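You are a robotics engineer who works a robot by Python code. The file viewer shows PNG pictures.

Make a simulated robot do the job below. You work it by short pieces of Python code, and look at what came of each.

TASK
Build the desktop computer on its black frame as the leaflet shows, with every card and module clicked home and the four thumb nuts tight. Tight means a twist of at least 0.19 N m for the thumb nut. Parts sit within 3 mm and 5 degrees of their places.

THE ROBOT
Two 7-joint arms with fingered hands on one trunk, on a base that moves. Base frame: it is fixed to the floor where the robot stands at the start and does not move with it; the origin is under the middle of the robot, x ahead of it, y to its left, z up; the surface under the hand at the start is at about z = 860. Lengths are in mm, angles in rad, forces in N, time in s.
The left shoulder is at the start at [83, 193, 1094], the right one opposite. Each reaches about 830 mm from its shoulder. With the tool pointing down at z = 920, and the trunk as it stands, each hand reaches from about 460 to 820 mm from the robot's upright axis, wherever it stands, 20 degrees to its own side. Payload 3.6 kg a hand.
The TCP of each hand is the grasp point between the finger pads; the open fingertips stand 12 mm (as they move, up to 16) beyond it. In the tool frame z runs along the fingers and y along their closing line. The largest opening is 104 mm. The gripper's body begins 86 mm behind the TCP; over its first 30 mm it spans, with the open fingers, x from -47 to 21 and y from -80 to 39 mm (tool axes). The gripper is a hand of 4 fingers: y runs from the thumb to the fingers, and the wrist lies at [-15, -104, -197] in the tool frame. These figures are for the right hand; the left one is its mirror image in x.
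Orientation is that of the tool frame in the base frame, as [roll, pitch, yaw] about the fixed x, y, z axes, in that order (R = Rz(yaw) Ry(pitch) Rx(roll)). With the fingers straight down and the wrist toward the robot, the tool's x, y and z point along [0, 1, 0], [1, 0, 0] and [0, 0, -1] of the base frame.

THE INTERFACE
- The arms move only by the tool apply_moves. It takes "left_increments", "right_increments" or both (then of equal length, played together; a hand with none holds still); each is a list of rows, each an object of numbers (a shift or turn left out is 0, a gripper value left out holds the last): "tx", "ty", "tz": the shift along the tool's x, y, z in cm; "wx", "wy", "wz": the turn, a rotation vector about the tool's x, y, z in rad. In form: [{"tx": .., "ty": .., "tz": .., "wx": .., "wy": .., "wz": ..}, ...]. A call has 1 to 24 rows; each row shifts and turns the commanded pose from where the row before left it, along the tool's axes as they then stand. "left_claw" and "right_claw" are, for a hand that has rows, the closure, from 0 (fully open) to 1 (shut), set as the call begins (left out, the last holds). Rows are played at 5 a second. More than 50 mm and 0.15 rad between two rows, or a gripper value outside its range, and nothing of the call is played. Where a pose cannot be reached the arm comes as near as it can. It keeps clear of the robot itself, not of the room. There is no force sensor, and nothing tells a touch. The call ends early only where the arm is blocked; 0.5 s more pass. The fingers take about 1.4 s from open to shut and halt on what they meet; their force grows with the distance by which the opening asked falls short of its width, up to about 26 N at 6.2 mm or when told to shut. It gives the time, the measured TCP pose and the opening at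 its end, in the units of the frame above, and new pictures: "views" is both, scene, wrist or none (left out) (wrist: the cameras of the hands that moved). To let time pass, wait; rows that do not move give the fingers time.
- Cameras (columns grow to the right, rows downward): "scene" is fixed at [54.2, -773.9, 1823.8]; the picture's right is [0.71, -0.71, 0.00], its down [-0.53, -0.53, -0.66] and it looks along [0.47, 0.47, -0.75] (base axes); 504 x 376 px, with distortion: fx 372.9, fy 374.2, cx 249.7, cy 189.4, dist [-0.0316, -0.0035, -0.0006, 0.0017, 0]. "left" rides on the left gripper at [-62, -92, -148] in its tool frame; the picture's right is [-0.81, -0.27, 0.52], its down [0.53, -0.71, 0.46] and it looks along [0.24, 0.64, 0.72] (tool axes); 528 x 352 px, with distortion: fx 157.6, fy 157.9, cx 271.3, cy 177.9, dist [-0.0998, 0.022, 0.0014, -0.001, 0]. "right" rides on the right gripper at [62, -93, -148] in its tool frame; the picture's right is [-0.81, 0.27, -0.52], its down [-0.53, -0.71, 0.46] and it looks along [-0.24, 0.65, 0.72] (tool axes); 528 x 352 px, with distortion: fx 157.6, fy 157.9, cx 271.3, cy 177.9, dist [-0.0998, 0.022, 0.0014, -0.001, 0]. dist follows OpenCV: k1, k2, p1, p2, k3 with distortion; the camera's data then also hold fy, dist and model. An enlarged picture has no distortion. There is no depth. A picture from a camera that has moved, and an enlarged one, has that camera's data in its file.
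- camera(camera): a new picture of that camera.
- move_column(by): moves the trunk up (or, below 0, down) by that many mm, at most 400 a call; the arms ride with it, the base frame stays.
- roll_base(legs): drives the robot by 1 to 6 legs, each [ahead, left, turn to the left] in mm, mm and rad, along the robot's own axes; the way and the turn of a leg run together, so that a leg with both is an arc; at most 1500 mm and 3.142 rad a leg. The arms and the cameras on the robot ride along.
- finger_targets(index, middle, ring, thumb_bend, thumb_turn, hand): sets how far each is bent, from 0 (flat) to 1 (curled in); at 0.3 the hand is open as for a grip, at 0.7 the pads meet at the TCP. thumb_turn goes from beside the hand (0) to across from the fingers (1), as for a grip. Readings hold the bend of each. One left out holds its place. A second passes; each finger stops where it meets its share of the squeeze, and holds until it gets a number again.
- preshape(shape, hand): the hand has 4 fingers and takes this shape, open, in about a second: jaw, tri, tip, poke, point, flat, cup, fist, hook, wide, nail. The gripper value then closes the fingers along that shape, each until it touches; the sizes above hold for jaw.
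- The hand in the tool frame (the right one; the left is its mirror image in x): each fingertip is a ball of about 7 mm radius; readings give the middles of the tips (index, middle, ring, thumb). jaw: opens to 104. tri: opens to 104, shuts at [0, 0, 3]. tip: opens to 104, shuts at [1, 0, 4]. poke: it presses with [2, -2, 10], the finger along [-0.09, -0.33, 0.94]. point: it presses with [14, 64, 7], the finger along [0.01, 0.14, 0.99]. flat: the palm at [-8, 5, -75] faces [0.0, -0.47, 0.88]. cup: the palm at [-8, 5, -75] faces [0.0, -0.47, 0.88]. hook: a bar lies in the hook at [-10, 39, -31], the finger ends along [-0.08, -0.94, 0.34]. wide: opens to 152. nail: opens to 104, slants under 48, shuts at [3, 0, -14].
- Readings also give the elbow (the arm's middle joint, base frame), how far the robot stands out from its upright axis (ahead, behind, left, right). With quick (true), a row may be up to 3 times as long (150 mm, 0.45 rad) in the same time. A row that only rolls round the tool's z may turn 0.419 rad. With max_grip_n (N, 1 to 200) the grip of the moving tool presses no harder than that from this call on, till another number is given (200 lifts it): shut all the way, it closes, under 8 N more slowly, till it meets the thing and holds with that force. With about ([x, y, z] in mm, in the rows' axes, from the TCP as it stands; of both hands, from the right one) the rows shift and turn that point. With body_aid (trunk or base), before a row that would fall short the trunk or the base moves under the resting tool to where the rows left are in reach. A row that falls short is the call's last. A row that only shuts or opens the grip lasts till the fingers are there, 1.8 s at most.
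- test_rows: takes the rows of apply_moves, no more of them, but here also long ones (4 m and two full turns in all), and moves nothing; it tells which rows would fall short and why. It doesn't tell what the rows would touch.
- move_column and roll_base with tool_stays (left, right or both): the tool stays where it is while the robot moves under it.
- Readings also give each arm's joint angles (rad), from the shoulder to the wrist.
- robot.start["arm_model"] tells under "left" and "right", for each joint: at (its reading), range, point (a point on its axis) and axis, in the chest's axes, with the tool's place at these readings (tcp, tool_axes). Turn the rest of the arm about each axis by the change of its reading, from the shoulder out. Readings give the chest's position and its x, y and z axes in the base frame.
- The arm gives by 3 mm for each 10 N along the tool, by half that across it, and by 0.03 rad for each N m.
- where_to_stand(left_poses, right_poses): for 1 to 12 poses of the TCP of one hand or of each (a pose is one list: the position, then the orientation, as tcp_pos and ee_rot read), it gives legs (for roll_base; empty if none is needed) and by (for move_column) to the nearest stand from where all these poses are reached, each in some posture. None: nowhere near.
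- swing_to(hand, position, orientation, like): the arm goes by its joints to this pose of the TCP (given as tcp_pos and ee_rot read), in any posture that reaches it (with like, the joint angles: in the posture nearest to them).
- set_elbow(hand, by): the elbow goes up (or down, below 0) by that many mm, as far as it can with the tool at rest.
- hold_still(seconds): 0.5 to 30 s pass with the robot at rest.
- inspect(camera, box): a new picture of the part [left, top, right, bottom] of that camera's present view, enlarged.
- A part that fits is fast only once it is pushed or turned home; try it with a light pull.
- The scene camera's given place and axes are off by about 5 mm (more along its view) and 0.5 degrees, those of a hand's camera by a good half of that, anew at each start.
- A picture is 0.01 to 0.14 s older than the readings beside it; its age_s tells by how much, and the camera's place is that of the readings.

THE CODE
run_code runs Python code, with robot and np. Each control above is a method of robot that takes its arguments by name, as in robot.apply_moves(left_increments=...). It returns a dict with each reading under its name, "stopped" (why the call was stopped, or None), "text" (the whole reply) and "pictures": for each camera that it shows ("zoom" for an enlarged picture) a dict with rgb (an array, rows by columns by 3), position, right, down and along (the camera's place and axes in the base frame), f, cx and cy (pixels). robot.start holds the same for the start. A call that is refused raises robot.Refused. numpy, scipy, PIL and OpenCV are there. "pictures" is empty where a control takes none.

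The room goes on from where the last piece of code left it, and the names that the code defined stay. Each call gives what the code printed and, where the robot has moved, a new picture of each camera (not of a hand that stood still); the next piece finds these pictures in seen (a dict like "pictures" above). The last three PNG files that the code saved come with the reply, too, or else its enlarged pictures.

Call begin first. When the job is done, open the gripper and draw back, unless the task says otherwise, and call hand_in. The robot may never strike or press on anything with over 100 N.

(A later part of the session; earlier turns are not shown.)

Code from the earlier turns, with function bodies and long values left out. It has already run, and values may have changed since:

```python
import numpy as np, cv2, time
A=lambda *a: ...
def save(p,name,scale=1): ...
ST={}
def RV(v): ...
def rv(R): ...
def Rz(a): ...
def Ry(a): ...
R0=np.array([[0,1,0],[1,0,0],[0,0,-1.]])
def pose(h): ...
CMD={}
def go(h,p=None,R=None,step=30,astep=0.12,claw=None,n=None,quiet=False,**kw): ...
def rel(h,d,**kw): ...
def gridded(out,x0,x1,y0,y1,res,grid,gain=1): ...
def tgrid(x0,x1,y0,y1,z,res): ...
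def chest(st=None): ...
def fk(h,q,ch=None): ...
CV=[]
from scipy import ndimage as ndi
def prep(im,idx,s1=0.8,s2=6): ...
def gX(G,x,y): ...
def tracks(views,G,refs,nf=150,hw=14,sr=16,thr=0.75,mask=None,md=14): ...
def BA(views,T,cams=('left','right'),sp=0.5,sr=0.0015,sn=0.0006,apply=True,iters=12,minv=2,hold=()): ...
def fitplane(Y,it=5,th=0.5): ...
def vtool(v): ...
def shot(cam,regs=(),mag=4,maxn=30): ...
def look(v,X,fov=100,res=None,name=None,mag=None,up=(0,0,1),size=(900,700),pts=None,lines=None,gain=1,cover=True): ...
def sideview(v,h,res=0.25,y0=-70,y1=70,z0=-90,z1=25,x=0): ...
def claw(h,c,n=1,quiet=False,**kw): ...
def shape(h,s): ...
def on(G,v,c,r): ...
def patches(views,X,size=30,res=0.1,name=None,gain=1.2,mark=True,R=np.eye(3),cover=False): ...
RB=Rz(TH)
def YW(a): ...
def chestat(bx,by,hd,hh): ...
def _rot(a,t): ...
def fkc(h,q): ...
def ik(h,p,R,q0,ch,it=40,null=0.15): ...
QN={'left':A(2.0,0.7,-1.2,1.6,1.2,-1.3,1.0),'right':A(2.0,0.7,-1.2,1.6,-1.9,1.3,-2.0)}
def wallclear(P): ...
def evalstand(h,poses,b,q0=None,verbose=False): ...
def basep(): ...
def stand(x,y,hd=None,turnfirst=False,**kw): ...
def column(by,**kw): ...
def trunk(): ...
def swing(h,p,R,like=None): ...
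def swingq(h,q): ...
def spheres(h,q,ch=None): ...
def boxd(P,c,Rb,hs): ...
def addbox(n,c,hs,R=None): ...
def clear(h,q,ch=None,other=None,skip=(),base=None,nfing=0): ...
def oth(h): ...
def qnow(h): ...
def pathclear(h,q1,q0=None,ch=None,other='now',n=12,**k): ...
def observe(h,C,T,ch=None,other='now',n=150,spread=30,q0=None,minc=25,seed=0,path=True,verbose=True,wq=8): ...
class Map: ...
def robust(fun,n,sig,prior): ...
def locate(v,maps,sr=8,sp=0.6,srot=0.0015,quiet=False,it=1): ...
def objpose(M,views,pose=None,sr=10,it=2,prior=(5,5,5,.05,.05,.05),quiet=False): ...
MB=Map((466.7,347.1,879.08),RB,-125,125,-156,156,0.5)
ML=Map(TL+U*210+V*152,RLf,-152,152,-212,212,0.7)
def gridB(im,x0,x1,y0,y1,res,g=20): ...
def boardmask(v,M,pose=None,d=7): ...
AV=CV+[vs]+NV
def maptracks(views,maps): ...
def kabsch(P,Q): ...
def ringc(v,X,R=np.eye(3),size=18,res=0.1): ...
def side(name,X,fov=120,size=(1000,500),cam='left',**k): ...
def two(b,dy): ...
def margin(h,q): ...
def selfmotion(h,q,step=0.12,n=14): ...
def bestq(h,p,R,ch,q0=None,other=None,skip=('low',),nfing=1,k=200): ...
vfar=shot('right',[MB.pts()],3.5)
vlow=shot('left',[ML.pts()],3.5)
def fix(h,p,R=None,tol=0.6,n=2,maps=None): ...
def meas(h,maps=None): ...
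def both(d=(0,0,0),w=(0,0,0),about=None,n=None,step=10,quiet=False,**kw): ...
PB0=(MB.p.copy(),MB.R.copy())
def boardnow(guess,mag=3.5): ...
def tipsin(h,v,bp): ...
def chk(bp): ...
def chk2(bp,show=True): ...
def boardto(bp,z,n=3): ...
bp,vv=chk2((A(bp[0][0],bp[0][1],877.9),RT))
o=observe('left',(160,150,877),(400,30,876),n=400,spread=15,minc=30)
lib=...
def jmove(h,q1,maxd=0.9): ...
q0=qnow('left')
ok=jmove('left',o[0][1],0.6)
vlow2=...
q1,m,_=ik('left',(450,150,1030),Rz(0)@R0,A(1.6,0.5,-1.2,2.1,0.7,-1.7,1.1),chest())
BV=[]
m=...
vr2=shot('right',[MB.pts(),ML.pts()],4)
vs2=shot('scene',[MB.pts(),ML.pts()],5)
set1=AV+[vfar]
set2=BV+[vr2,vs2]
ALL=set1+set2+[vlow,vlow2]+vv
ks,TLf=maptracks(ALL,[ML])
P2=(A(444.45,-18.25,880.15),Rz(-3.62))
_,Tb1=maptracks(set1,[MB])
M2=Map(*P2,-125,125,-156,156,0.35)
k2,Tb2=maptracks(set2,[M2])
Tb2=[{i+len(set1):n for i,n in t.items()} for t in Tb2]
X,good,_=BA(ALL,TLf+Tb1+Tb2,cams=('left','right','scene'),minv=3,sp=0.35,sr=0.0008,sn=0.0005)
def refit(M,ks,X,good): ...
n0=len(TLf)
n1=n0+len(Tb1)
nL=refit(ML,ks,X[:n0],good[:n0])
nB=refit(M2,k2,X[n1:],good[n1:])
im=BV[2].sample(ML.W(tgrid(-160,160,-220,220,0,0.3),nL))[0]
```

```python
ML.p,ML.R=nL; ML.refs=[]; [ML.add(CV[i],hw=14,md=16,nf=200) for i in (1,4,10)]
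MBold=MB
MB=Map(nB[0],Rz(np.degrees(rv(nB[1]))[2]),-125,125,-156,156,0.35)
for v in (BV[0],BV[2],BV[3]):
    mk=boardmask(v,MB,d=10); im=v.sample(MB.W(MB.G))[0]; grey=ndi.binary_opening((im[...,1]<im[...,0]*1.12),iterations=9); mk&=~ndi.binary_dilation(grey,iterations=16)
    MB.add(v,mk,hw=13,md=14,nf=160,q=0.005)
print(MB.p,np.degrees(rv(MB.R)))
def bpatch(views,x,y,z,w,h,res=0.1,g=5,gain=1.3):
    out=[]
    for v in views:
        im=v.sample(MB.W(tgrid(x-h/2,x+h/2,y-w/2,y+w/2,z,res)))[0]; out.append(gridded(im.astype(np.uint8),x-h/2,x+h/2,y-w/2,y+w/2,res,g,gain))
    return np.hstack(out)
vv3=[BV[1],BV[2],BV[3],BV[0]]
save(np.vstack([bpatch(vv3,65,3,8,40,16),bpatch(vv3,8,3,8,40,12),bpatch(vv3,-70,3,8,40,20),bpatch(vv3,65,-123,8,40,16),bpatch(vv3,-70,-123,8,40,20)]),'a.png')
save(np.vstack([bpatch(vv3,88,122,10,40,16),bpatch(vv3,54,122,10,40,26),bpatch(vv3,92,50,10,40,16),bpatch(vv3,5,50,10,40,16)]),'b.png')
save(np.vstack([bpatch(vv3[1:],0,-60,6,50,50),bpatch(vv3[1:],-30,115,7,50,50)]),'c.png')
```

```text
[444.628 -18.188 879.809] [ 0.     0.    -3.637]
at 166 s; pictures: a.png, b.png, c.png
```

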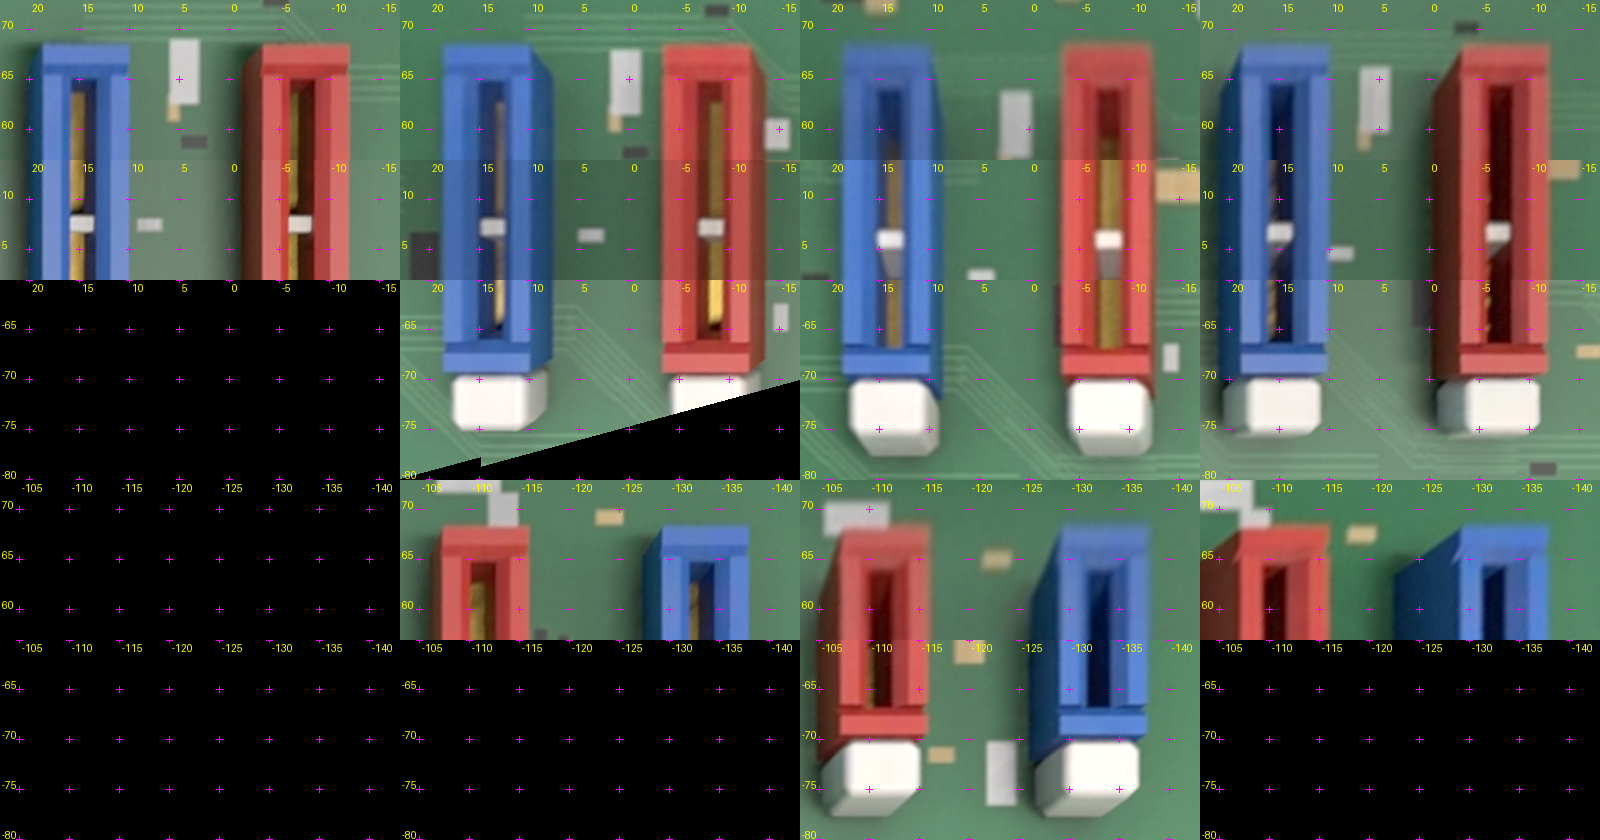

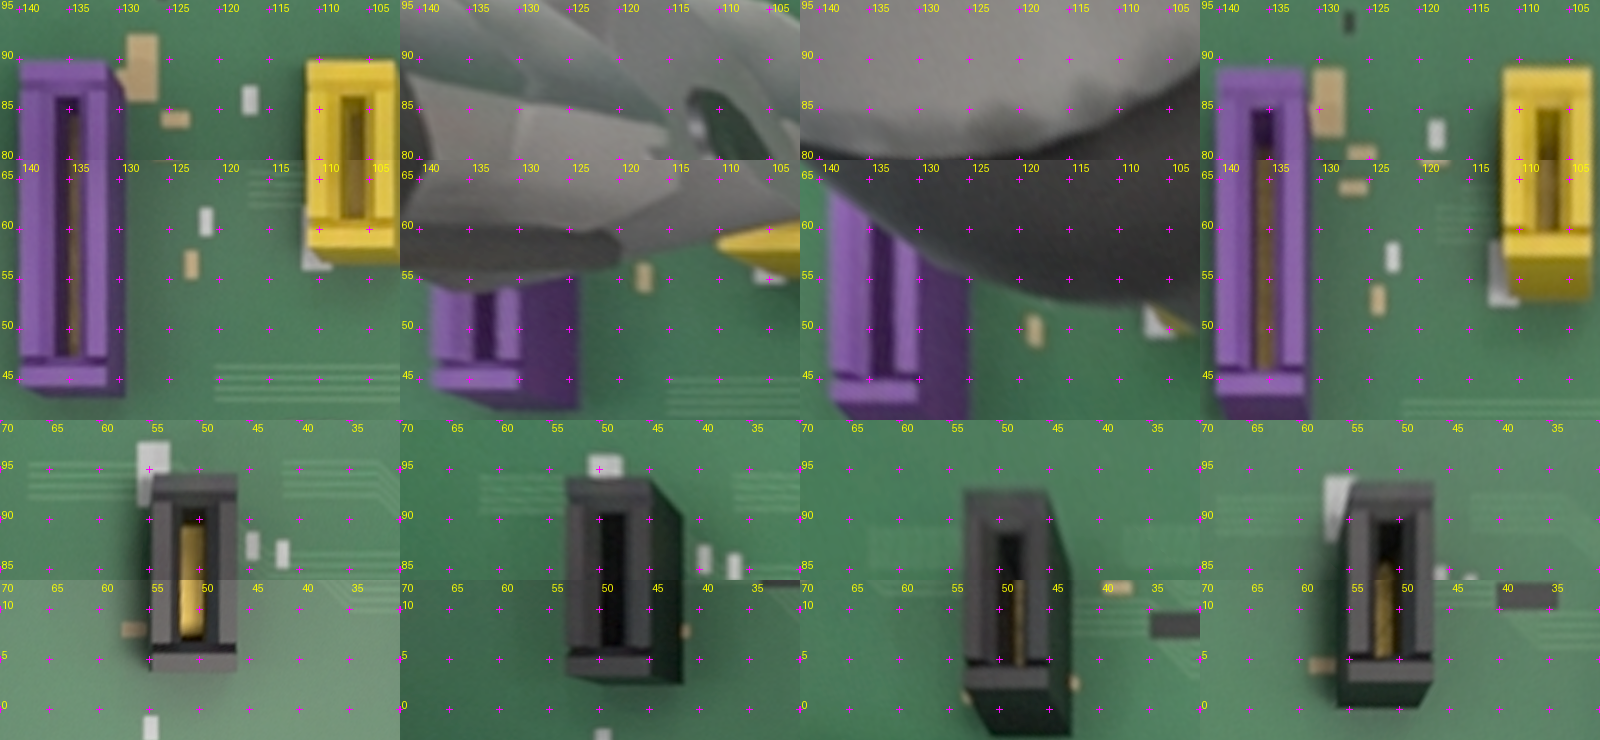

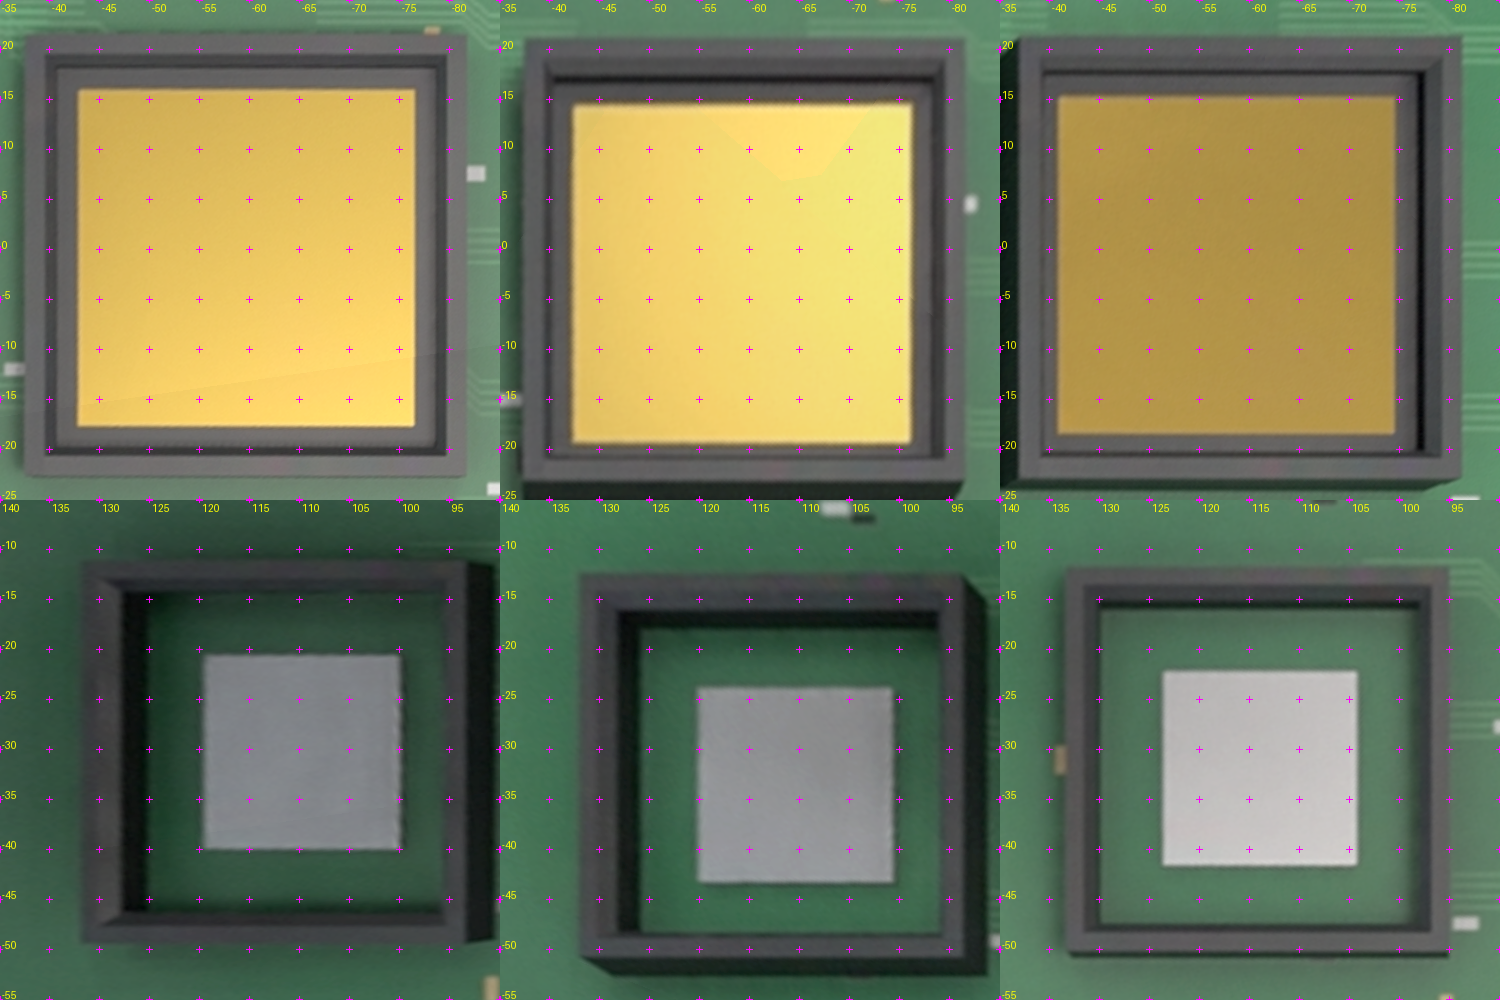

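```python
SLOT={'bl':A(-0.45,14.3,8),'rl':A(-0.45,-7.7,8),'rr':A(-0.5,-111.6,8),'br':A(-0.5,-133.6,8)}
go('left',(420,250,1100),Rz(10)@Ry(-10)@R0)
go('right',(480,-150,1100),Rz(30)@R0)
print([clear(h,qnow(h)) for h in ('left','right')])
for b in [(-72,42,0,97),(-100,-420,0,97)]: print([clear(h,qnow(h),chestat(*b)) for h in ('left','right')])
stand(-100,-430,0,turnfirst=True)
print(pose('left')[0],pose('right')[0])
```

```text
l t168 p [ 420.   248.3 1100.4] err [ 0.  -1.7  0.4] [-0.  -0.1 -0.1] w 28.1 q [ 2.15  0.55 -1.4   1.99  0.98 -1.46  1.23] 
r t170 p [ 477.5 -149.6 1100.6] err [-2.5  0.4  0.6] [-0.1 -0.5 -0.2] w 34.2 q [ 1.51  1.64 -0.69  2.05  1.56 -1.25  0.32] 
[(np.float64(29.32193304471275), 'wall'), (np.float64(175.6883256698299), 'leaflet')]
[(np.float64(104.75084203225015), 'body'), (np.float64(188.0634134737771), 'low')]
[(np.float64(104.75084203225015), 'body'), (np.float64(219.9512222415898), 'low')]
base [-100.3  -432.5     0.63] t 175.4 out [591.0, 260.0, 392.0, 569.0] 
[ 436.9 -421.2 1101.3] [ 343.3 -811.6 1100. ]
at 175 s; pictures: scene, right, left
```

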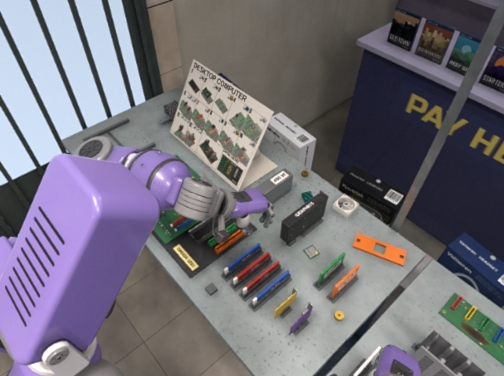

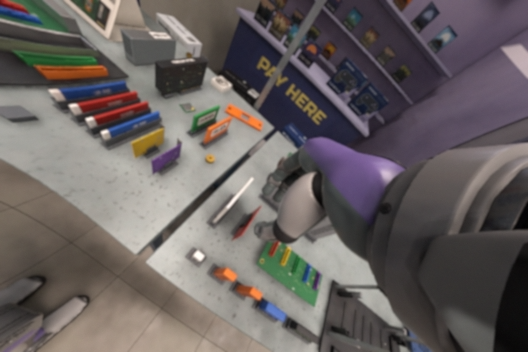

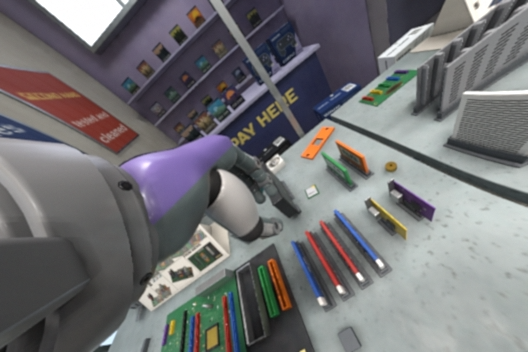

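```python
lib=r'''
def Wb(*a): return np.asarray(a[0] if len(a)==1 else a,float)@RB.T
def toB(X): return np.asarray(X,float)@RB
def btop(views,u0,u1,v0,v1,z,res,name=None,g=20,gain=1.25,cover=False,stack='h'):
    out=[]; G=Wb(tgrid(u0,u1,v0,v1,z,res))
    for v in views:
        if cover: v.cover(G[::15,::15],cover)
        out.append(gridded(v.sample(G)[0].astype(np.uint8),u0,u1,v0,v1,res,g,gain))
    o=np.hstack(out) if stack=='h' else np.vstack(out)
    if name: save(o,name)
    return o
def sgo(h,p,R=None,minc=15,mm=0.03,skip=(),nfing=0,**k):
    """go, after a check of reach and clearance on the arm model"""
    p0,Ra=CMD[h]; R=Ra if R is None else R; q=qnow(h); oS=spheres(oth(h),qnow(oth(h))); worst=(1e9,''); mg=9; w=rv(R@Ra.T)
    for s in np.linspace(0,1,7)[1:]:
        q,m,_=ik(h,p0+(A(p)-p0)*s,RV(w*s)@Ra,q,chest(),it=14,null=0.05); mg=min(mg,m); worst=min(worst,clear(h,q,None,oS,skip=skip,nfing=nfing))
    if mg<mm or worst[0]<minc: raise RuntimeError('sgo: margin %.2f clear %.0f %s q %s'%(mg,worst[0],worst[1],q.round(2)))
    r=go(h,p,R,**k)
    if r['stopped']: raise RuntimeError('stopped')
    return r
'''
open('lib14.py','w').write(lib); exec(lib)
addbox('cage',(560,-1000,940),(110,170,90)); addbox('bench2',(450,-850,900),(200,90,45))
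XR=Wb(tgrid(320,560,-660,-150,885,10)); XM=Wb(tgrid(540,900,-680,-170,885,10))
SV=[]
for p,R,regs in [((470,-330,1060),Rz(0)@R0,[XR]),((500,-440,1060),Rz(10)@R0,[XR,XM]),((640,-380,1120),Rz(10)@Ry(-15)@R0,[XM]),((640,-230,1130),Rz(10)@Ry(-20)@R0,[XM,XR])]:
    sgo('left',p,R); SV.append(shot('left',regs,5,maxn=24))
btop([SV[0]],320,560,-660,-260,890,0.3,'a.png')
btop([SV[2]],540,900,-680,-180,865,0.4,'b.png')
btop([SV[3]],540,900,-680,-180,865,0.4,'c.png')
```

```text
l t177 p [ 470.6 -330.2 1060.6] err [ 0.6 -0.2  0.6] [-0.2 -0.1 -0.1] w 28.1 q [ 2.07  0.67 -1.41  1.83  1.06 -1.47  1.14] 
l t178 p [ 499.2 -440.1 1060.6] err [-0.8 -0.1  0.6] [ 0.1  0.2 -0. ] w 28.1 q [ 2.13  0.26 -1.46  1.5   1.01 -1.59  1.36] 
l t180 p [ 641.3 -378.2 1122. ] err [1.3 1.8 2. ] [-0.3  0.2 -0.1] w 28.1 q [ 2.16  0.2  -1.48  1.02  0.85 -1.25  1.06] 
l t181 p [ 638.3 -229.2 1128.8] err [-1.7  0.8 -1.2] [-0.2 -0.2 -0.1] w 28.1 q [ 2.17  0.6  -1.47  1.3   0.84 -1.13  0.98]
at 181 s; pictures: scene, left, a.png, b.png, c.png
```

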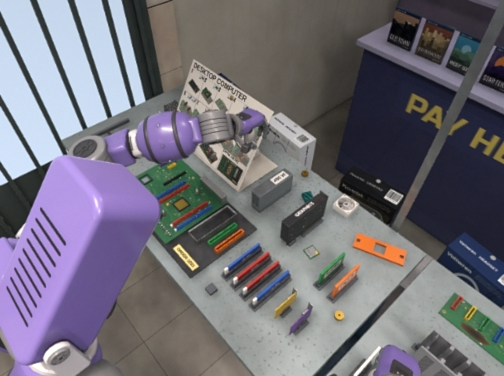

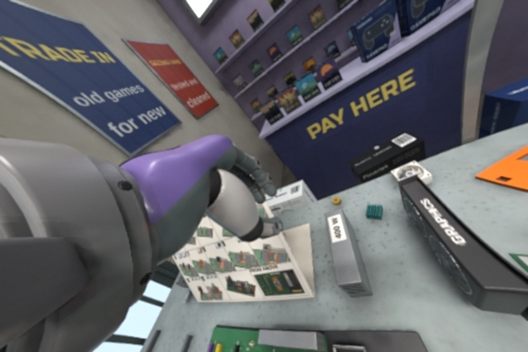

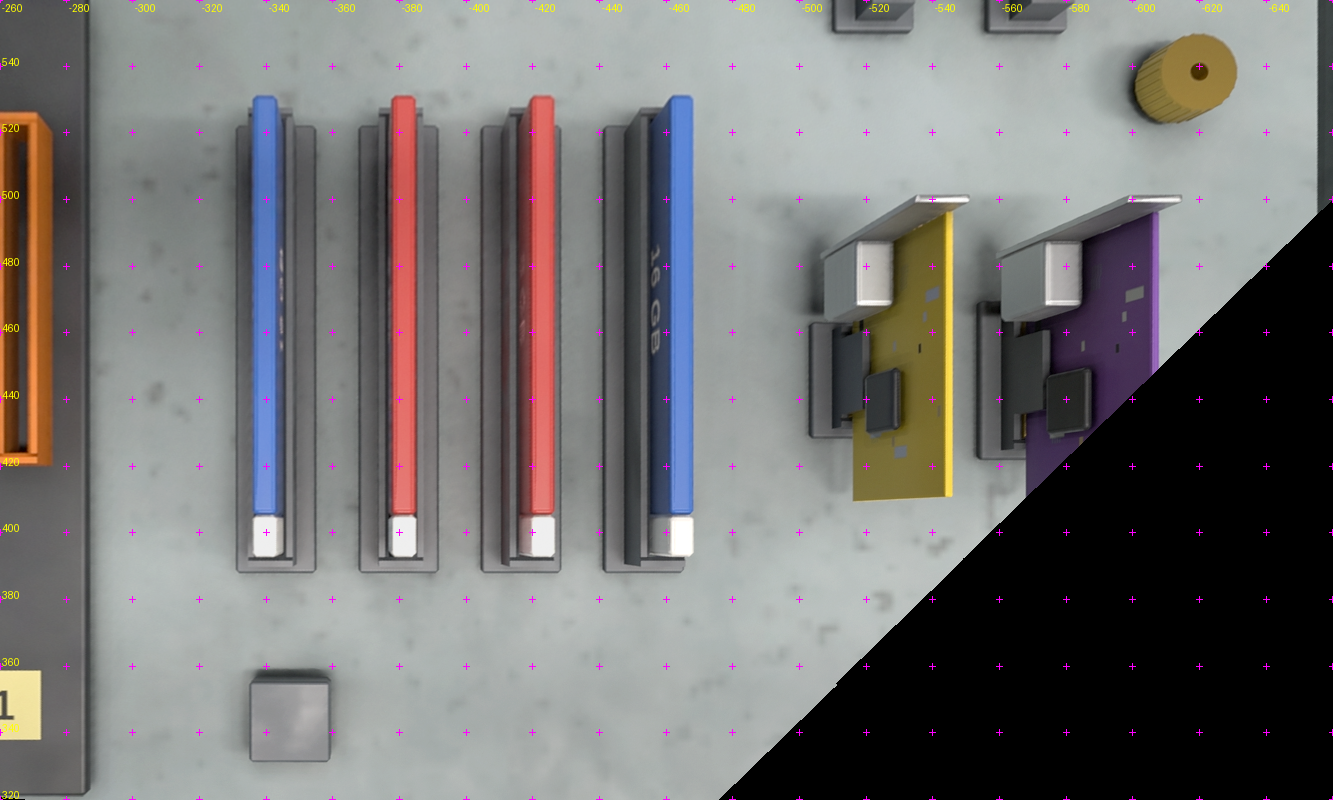

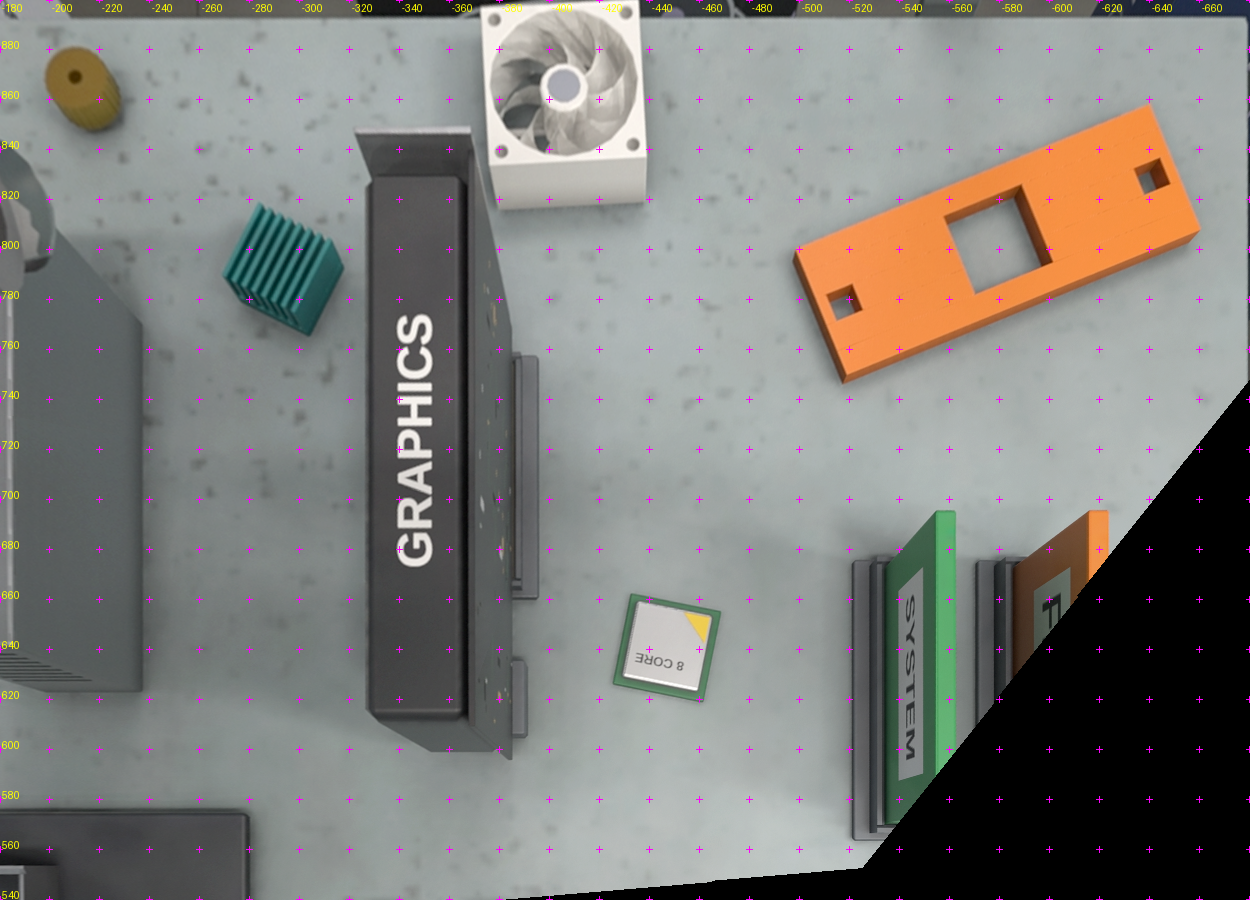

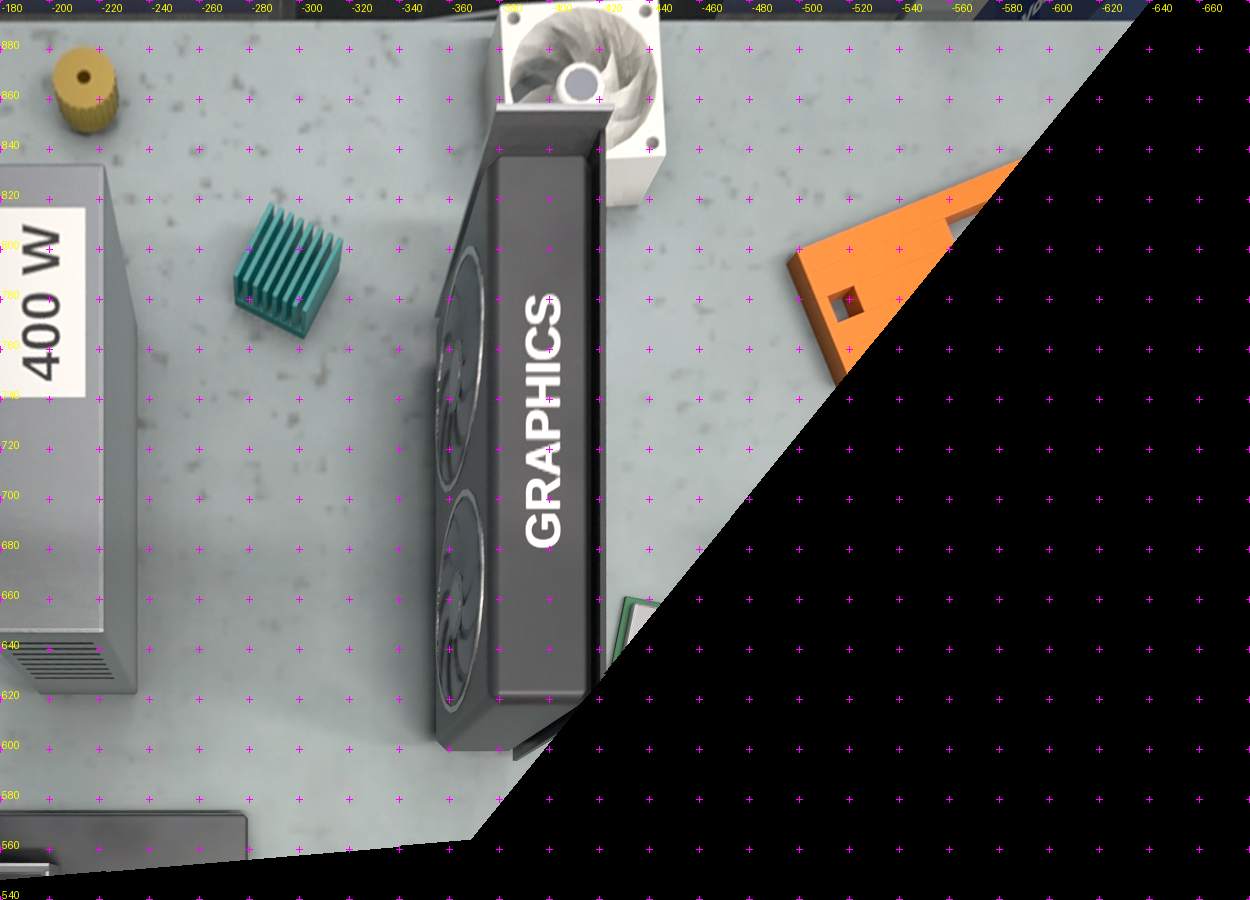

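```python
vs3=shot('scene',[XR,XM],6,maxn=30); vr3=shot('right',[XR,XM],5)
VV=SV+[vs3,vr3]
Gt=Wb(tgrid(330,890,-660,-180,862.5,0.6))
def prep2(im,idx): return _prep(im,idx,1.5,10)
_prep=prep; prep=prep2
Tt=tracks(VV,Gt,[0,2,4],nf=500,hw=14,sr=7,thr=0.8,md=16)
prep=_prep
X,good,_=BA(VV,Tt,cams=(),minv=3,sp=0.35,sr=0.0008,sn=0.0007)
Y=X[good]; print(np.histogram(Y[:,2],bins=np.arange(856,874,1.0))); print(fitplane(Y[np.abs(Y[:,2]-862.5)<3]))
def mv(views,u,v,z,size=50,res=0.16,g=10):
    return btop(views,u-size/2,u+size/2,v-size/2,v+size/2,z,res,g=g)
save(np.vstack([mv([SV[0],SV[1],SV[2],vs3,vr3],532,-612,874),mv([SV[1],SV[2],SV[3],vs3,vr3],858,-215,874),mv([SV[1],SV[2],SV[3],vs3,vr3],785,-295,878),mv([SV[1],SV[2],SV[3],vs3,vr3],640,-447,867)]),'a.png')
```

```text
obs 228 median err 0.00027147625639820203 inl 0.9780701754385965
0 left 19 0.26 [-0.17  0.4  -0.22] [0.035 0.037 0.029]
1 left 50 0.33 [ 0.25  0.15 -0.33] [ 0.001 -0.019  0.037]
2 left 48 0.45 [-0.34  0.13 -0.09] [0.036 0.05  0.005]
3 left 20 0.49 [-0.11 -0.04  0.23] [-0.008  0.004  0.002]
4 scene 64 0.33 [ 0. -0. -0.] [-0. -0. -0.]
5 right 27 0.7 [-0.04 -0.07  0.51] [ 0.043 -0.044 -0.058]
(array([ 0,  0,  0,  6,  6,  6, 11,  4,  0,  1,  4,  9,  8,  1,  0,  0,  0]), array([856., 857., 858., 859., 860., 861., 862., 863., 864., 865., 866., 867., 868., 869., 870., 871., 872., 873.]))
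(array([ 629.035, -427.747,  861.827]), array([-0.   ,  0.002,  1.   ]), np.float64(0.7218724942425991), np.int64(23))
at 181 s; pictures: a.png
```

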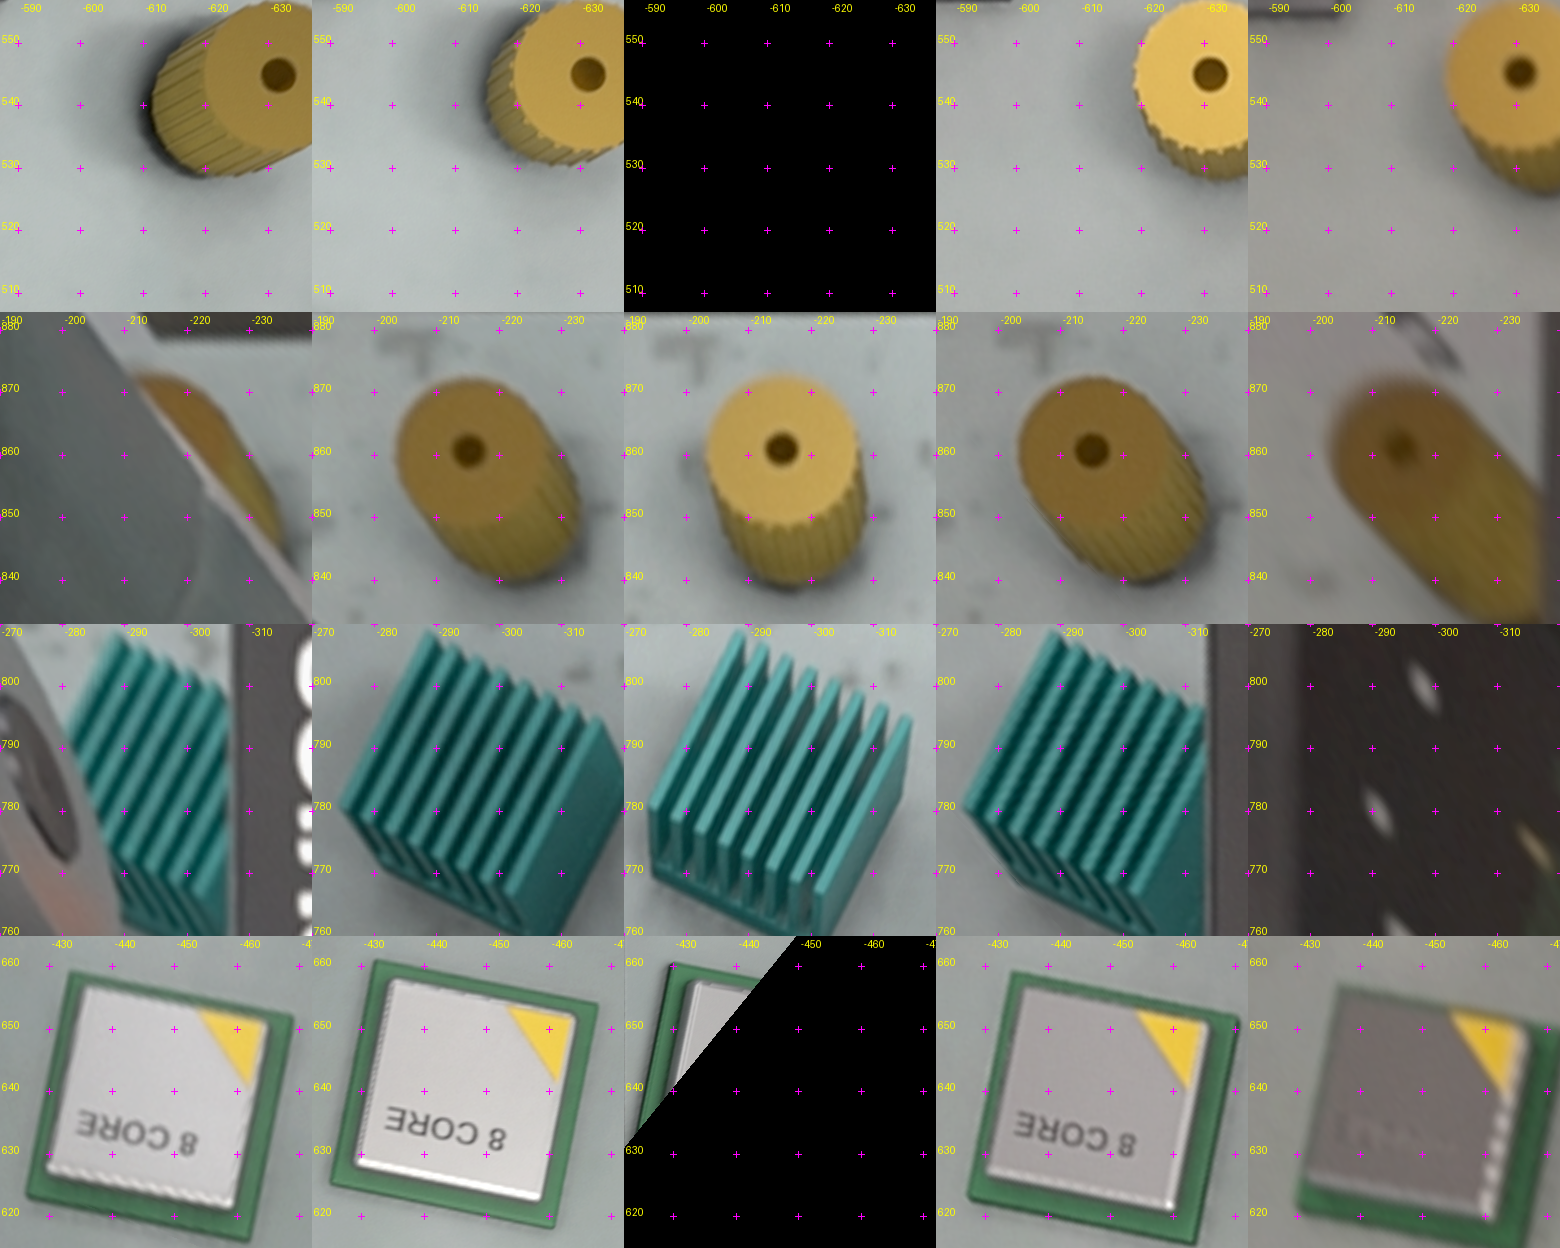

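```python
ZT=862.0
addbox('low',RB@A(585,-60,ZT+20),(270,600,20))
NA=Wb(545,-631.3,874); NB=Wb(860.9,-215.2,874); print(NA,NB)
sgo('left',(450,-250,1100),Rz(0)@Ry(-10)@R0)
q,m,_=ik('right',NA+A(0,0,100),YW(0),qnow('right'),chest()); print(q,m,pathclear('right',q))
sgo('right',NA+A(0,0,130),YW(0))
sgo('right',NA+A(0,0,45),YW(0),nfing=1)
def nutfind(v,X,size=44,res=0.12,name=None):
    """centre of the nut's bore on its top face (height X[2])"""
    v.cover(tgrid(X[0]-size/2,X[0]+size/2,X[1]-size/2,X[1]+size/2,X[2],4),6)
    o,Gs=patches([v],X,size,res,mark=False,gain=1); o=o.astype(float); g=cv2.GaussianBlur(o[...,0],(0,0),1.5)
    yy,xx=np.mgrid[-40:41,-40:41]; rr=np.hypot(xx,yy)*res; k=((rr>3.2)&(rr<4.6))/((rr>3.2)&(rr<4.6)).sum()-(rr<2.2)/(rr<2.2).sum()
    gold=cv2.GaussianBlur(np.clip(o[...,0]-o[...,2],0,200),(0,0),1.5)
    sc=cv2.filter2D(gold,-1,k)+0.5*cv2.filter2D(g,-1,k); r,c=np.unravel_index(np.argmax(sc),sc.shape)
    w=sc[r-4:r+5,c-4:c+5]-sc[r-4:r+5,c-4:c+5].min(); dr,dc=ndi.center_of_mass(w**3); r,c=r+dr-4,c+dc-4
    im=np.ascontiguousarray((255*(o/255)**0.75).astype(np.uint8)); cv2.circle(im,(int(c*16),int(r*16)),int(12/res*16),(255,0,255),1,cv2.LINE_AA,4); cv2.circle(im,(int(c*16),int(r*16)),int(2.7/res*16),(255,0,255),1,cv2.LINE_AA,4)
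    if name: save(im,name,1.5)
    return gX(Gs,c,r),im
v=shot('right'); c,im=nutfind(v,NA,name='a.png'); print(c,c-NA, vtool(v)[0])
```

```text
[ 504.517 -664.099  874.   ] [ 845.782 -268.536  874.   ]
l t183 p [ 448.7 -250.2 1099.6] err [-1.3 -0.2 -0.4] [ 0.1 -0.1  0.2] w 28.1 q [ 2.18  0.98 -1.45  2.07  1.03 -1.37  1.13] 
[ 1.639  0.889 -1.083  1.733  0.878 -1.337  0.839] 0.6696937528300781 (np.float64(20.242771203458666), 'cage')
r t185 p [ 505.3 -664.  1003.2] err [ 0.8  0.1 -0.8] [ 0.1  0.  -0.2] w 34.2 q [ 1.58  0.84 -0.91  1.73  0.86 -1.46  0.77] 
r t186 p [ 503.8 -663.3  920. ] err [-0.7  0.8  1. ] [-0.1 -0.1 -0.1] w 34.2 q [ 1.42  0.84 -0.94  1.71  0.74 -1.3   0.8 ] 
[ 504.366 -664.733  874.   ] [-0.151 -0.634  0.   ] [ 504.277 -663.944  920.189]
at 186 s; pictures: scene, right, left, a.png
```

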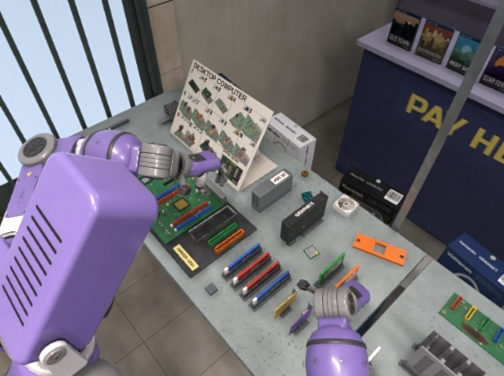

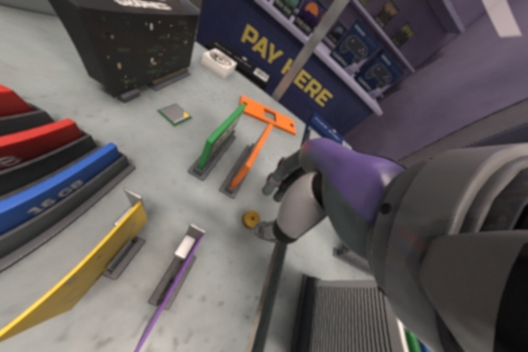

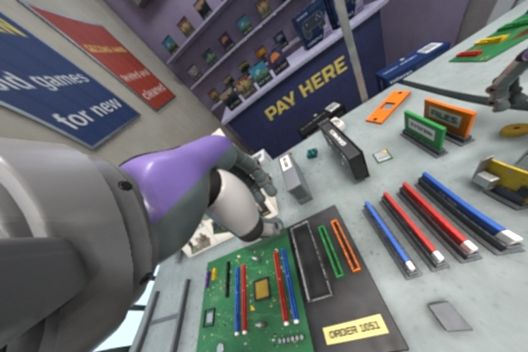

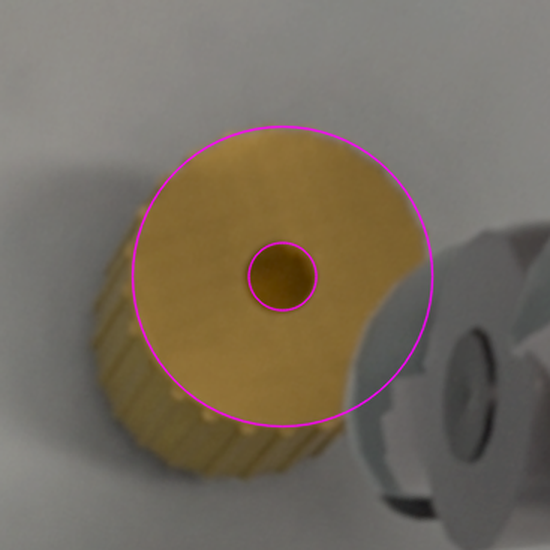

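```python
def approach(h,p,R,pre=8,maps=None,step=10):
    """come down vertically onto p with a trimmed command"""
    go(h,A(p)+A(0,0,pre),R,step=step,quiet=True); fix(h,A(p)+A(0,0,pre),R,maps=maps,n=1); return rel(h,(0,0,-pre),step=4)
R=YW(0); pg=A(c[0],c[1],875.2)+R@A(0,1.0,0)
approach('right',pg,R,pre=16)
claw('right',1.0,max_grip_n=10); claw('right',1.0,n=2)
v=shot('right'); c1,im1=nutfind(v,c); p,Rr=vtool(v); print('nut top in tool',Rr.T@(c1-p))
rel('right',(0,0,25),step=8)
v=shot('right'); c2,im2=nutfind(v,c+A(0,0,25)); p,Rr=vtool(v); print('nut top in tool',Rr.T@(c2-p),ST['right_width'],ST['right_fingertips'])
vl=shot('left'); L=look(vl,c2,70,size=(500,367),gain=1.3,pts=[c2])
save(np.hstack([im1,im2,L.draw([c2])]),'a.png')
```

```text
fix right [ 0.98 -0.01  0.03] [ 0.03 -0.06 -0.01] q [ 1.39  0.83 -0.98  1.68  0.7  -1.22  0.82]
r t189 p [ 504.3 -662.8  876.4] err [-0.   1.3  2.5] [-0.  -0.  -0.1] w 34.2 q [ 1.36  0.83 -0.99  1.66  0.68 -1.19  0.83] 
right claw 1.0 w 19.1 [[9.2, 15.1, 4.0], [-9.2, 14.7, 4.6], [-25.0, -7.1, -59.5], [0.1, -17.0, 2.6]] [0.64, 0.64, 0.98, 0.62, 1.0] 
right claw 1.0 w 19.1 [[9.2, 15.1, 4.0], [-9.2, 14.7, 4.6], [-25.0, -6.1, -64.9], [0.1, -17.0, 2.6]] [0.64, 0.64, 1.0, 0.62, 1.0] 
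nut top in tool [-0.572  0.254  2.183]
r t192 p [ 505.  -665.1  899.3] err [ 0.7 -1.   0.4] [-0.  -0.  -0.1] w 18.7 q [ 1.39  0.84 -0.97  1.69  0.71 -1.24  0.82] 
nut top in tool [ 0.508 -0.447  0.486] 18.7 [[9.2, 15.1, 4.0], [-9.2, 14.7, 4.6], [-25.1, -4.9, -65.8], [0.1, -17.0, 2.6]]
at 192 s; pictures: scene, right, a.png
```

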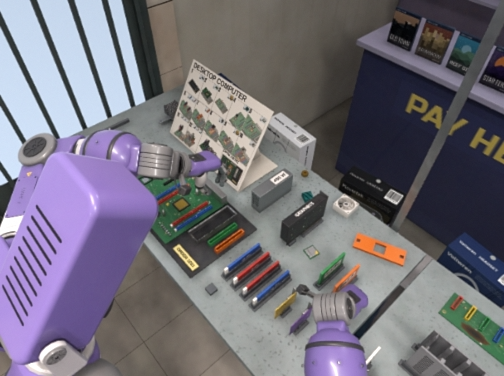

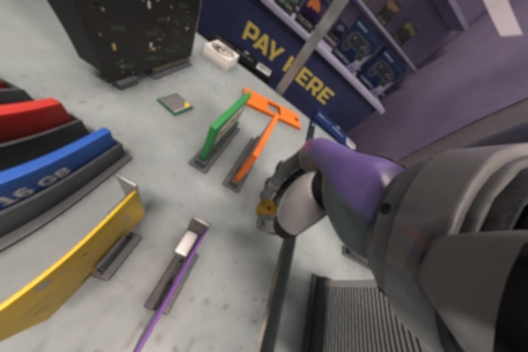

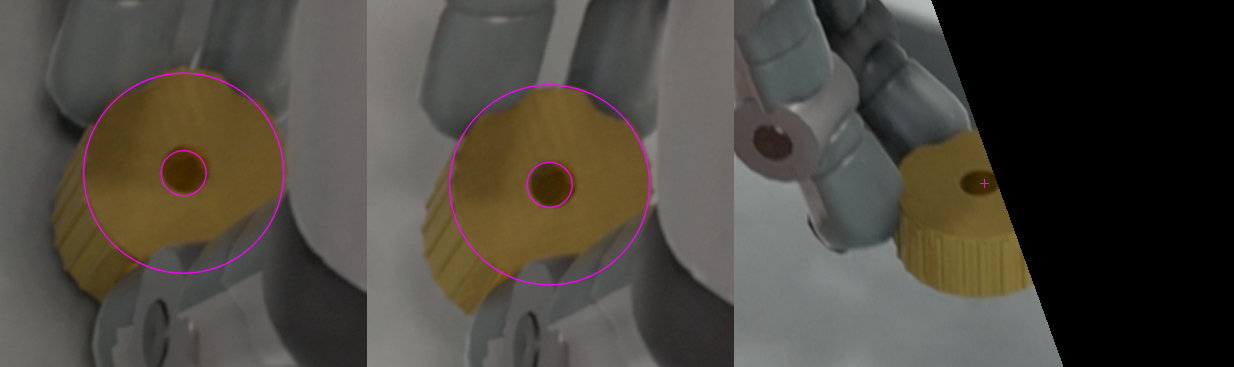

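```python
rel('right',(0,0,130),step=20)
Gq=MB.W(tgrid(-130,130,-160,160,0,0.25))
save(np.vstack([bpatch(vv3,99.5,11.8,8.3,16,16,0.05,2),bpatch([BV[2],BV[3],BV[0],vr2],-98.5,110.5,8.3,16,16,0.05,2),bpatch([BV[2],BV[3],BV[0],vr2],66,-60,30,16,16,0.05,2),bpatch([BV[2],BV[3],BV[0],vr2],-67,-60,30,16,16,0.05,2)]),'a.png')
def yawrange(h,p,b,ys=np.arange(-90,161,15),tilt=0):
    ch=chestat(*b); out=[]; q=QN[h]
    for y in ys:
        q2,m,_=ik(h,p,YW(y),q,ch,it=16); out.append(m)
        if m>0: q=q2
    return np.array(out)
ys=np.arange(-90,161,15); print(ys)
for nm,p in (('s1',MB.W((99.5,12,13))),('s2',MB.W((-98.5,110.5,13)))):
    for b in [(-100,0,0,97),(-100,100,0,97),(-150,100,10,97),(-70,42,22,97),(-200,150,0,60),(-150,50,10,60)]:
        print(nm,b,' '.join('%4.1f'%m if m>0 else '  - ' for m in yawrange('right',p,b)))
```

```text
r t194 p [ 503.5 -664.7 1029.9] err [-0.8 -0.6  1. ] [-0.  -0.  -0.1] w 18.6 q [ 1.63  0.84 -0.89  1.74  0.89 -1.51  0.75] 
[-90 -75 -60 -45 -30 -15   0  15  30  45  60  75  90 105 120 135 150]
s1 (-100, 0, 0, 97)   -    -   0.1  0.4  0.5  0.6  0.7  0.7  0.8  0.8  0.6  0.4   -    -    -    -    - 
s1 (-100, 100, 0, 97)   -   0.3  0.4  0.5  0.6  0.8  0.9  1.0  0.9  0.8  0.7  0.4  0.1   -    -    -    - 
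s1 (-150, 100, 10, 97)   -   0.1  0.4  0.5  0.7  0.8  0.9  0.9  0.8  0.7  0.5  0.2   -    -    -    -    - 
s1 (-70, 42, 22, 97)  0.1  0.3  0.3  0.4  0.5  0.6  0.6  0.6  0.7  0.7  0.8  1.0  0.9  0.8  0.6  0.4  0.2
s1 (-200, 150, 0, 60)   -    -    -    -   0.3  0.4  0.4  0.4  0.2   -    -    -    -    -    -    -    - 
s1 (-150, 50, 10, 60)   -   0.1  0.3  0.5  0.6  0.7  0.9  0.9  0.9  0.8  0.6  0.4  0.0   -    -    -    - 
s2 (-100, 0, 0, 97)  0.0  0.1  0.1  0.2  0.3  0.4  0.5  0.6  0.6  0.6  0.7  0.7  0.8  0.7  0.6  0.5  0.4
s2 (-100, 100, 0, 97)   -   0.1  0.2  0.3  0.4  0.4  0.4  0.4  0.4  0.4  0.5  0.6  0.7  0.8  0.8  0.7  0.5
s2 (-150, 100, 10, 97)   -   0.1  0.3  0.3  0.4  0.5  0.4  0.4  0.4  0.5  0.5  0.6  0.8  0.9  0.8  0.6  0.5
s2 (-70, 42, 22, 97)   -    -    -   0.1  0.2  0.3  0.2  0.1  0.1  0.1  0.2  0.2  0.3  0.4  0.6  0.7  0.7
s2 (-200, 150, 0, 60)  0.1  0.3  0.3  0.4  0.5  0.6  0.6  0.6  0.6  0.7  0.8  0.9  0.9  0.7  0.6  0.4  0.3
s2 (-150, 50, 10, 60)   -   0.1  0.3  0.3  0.4  0.4  0.5  0.4  0.4  0.5  0.5  0.6  0.7  0.9  0.8  0.6  0.5
at 194 s; pictures: scene, right, a.png
```

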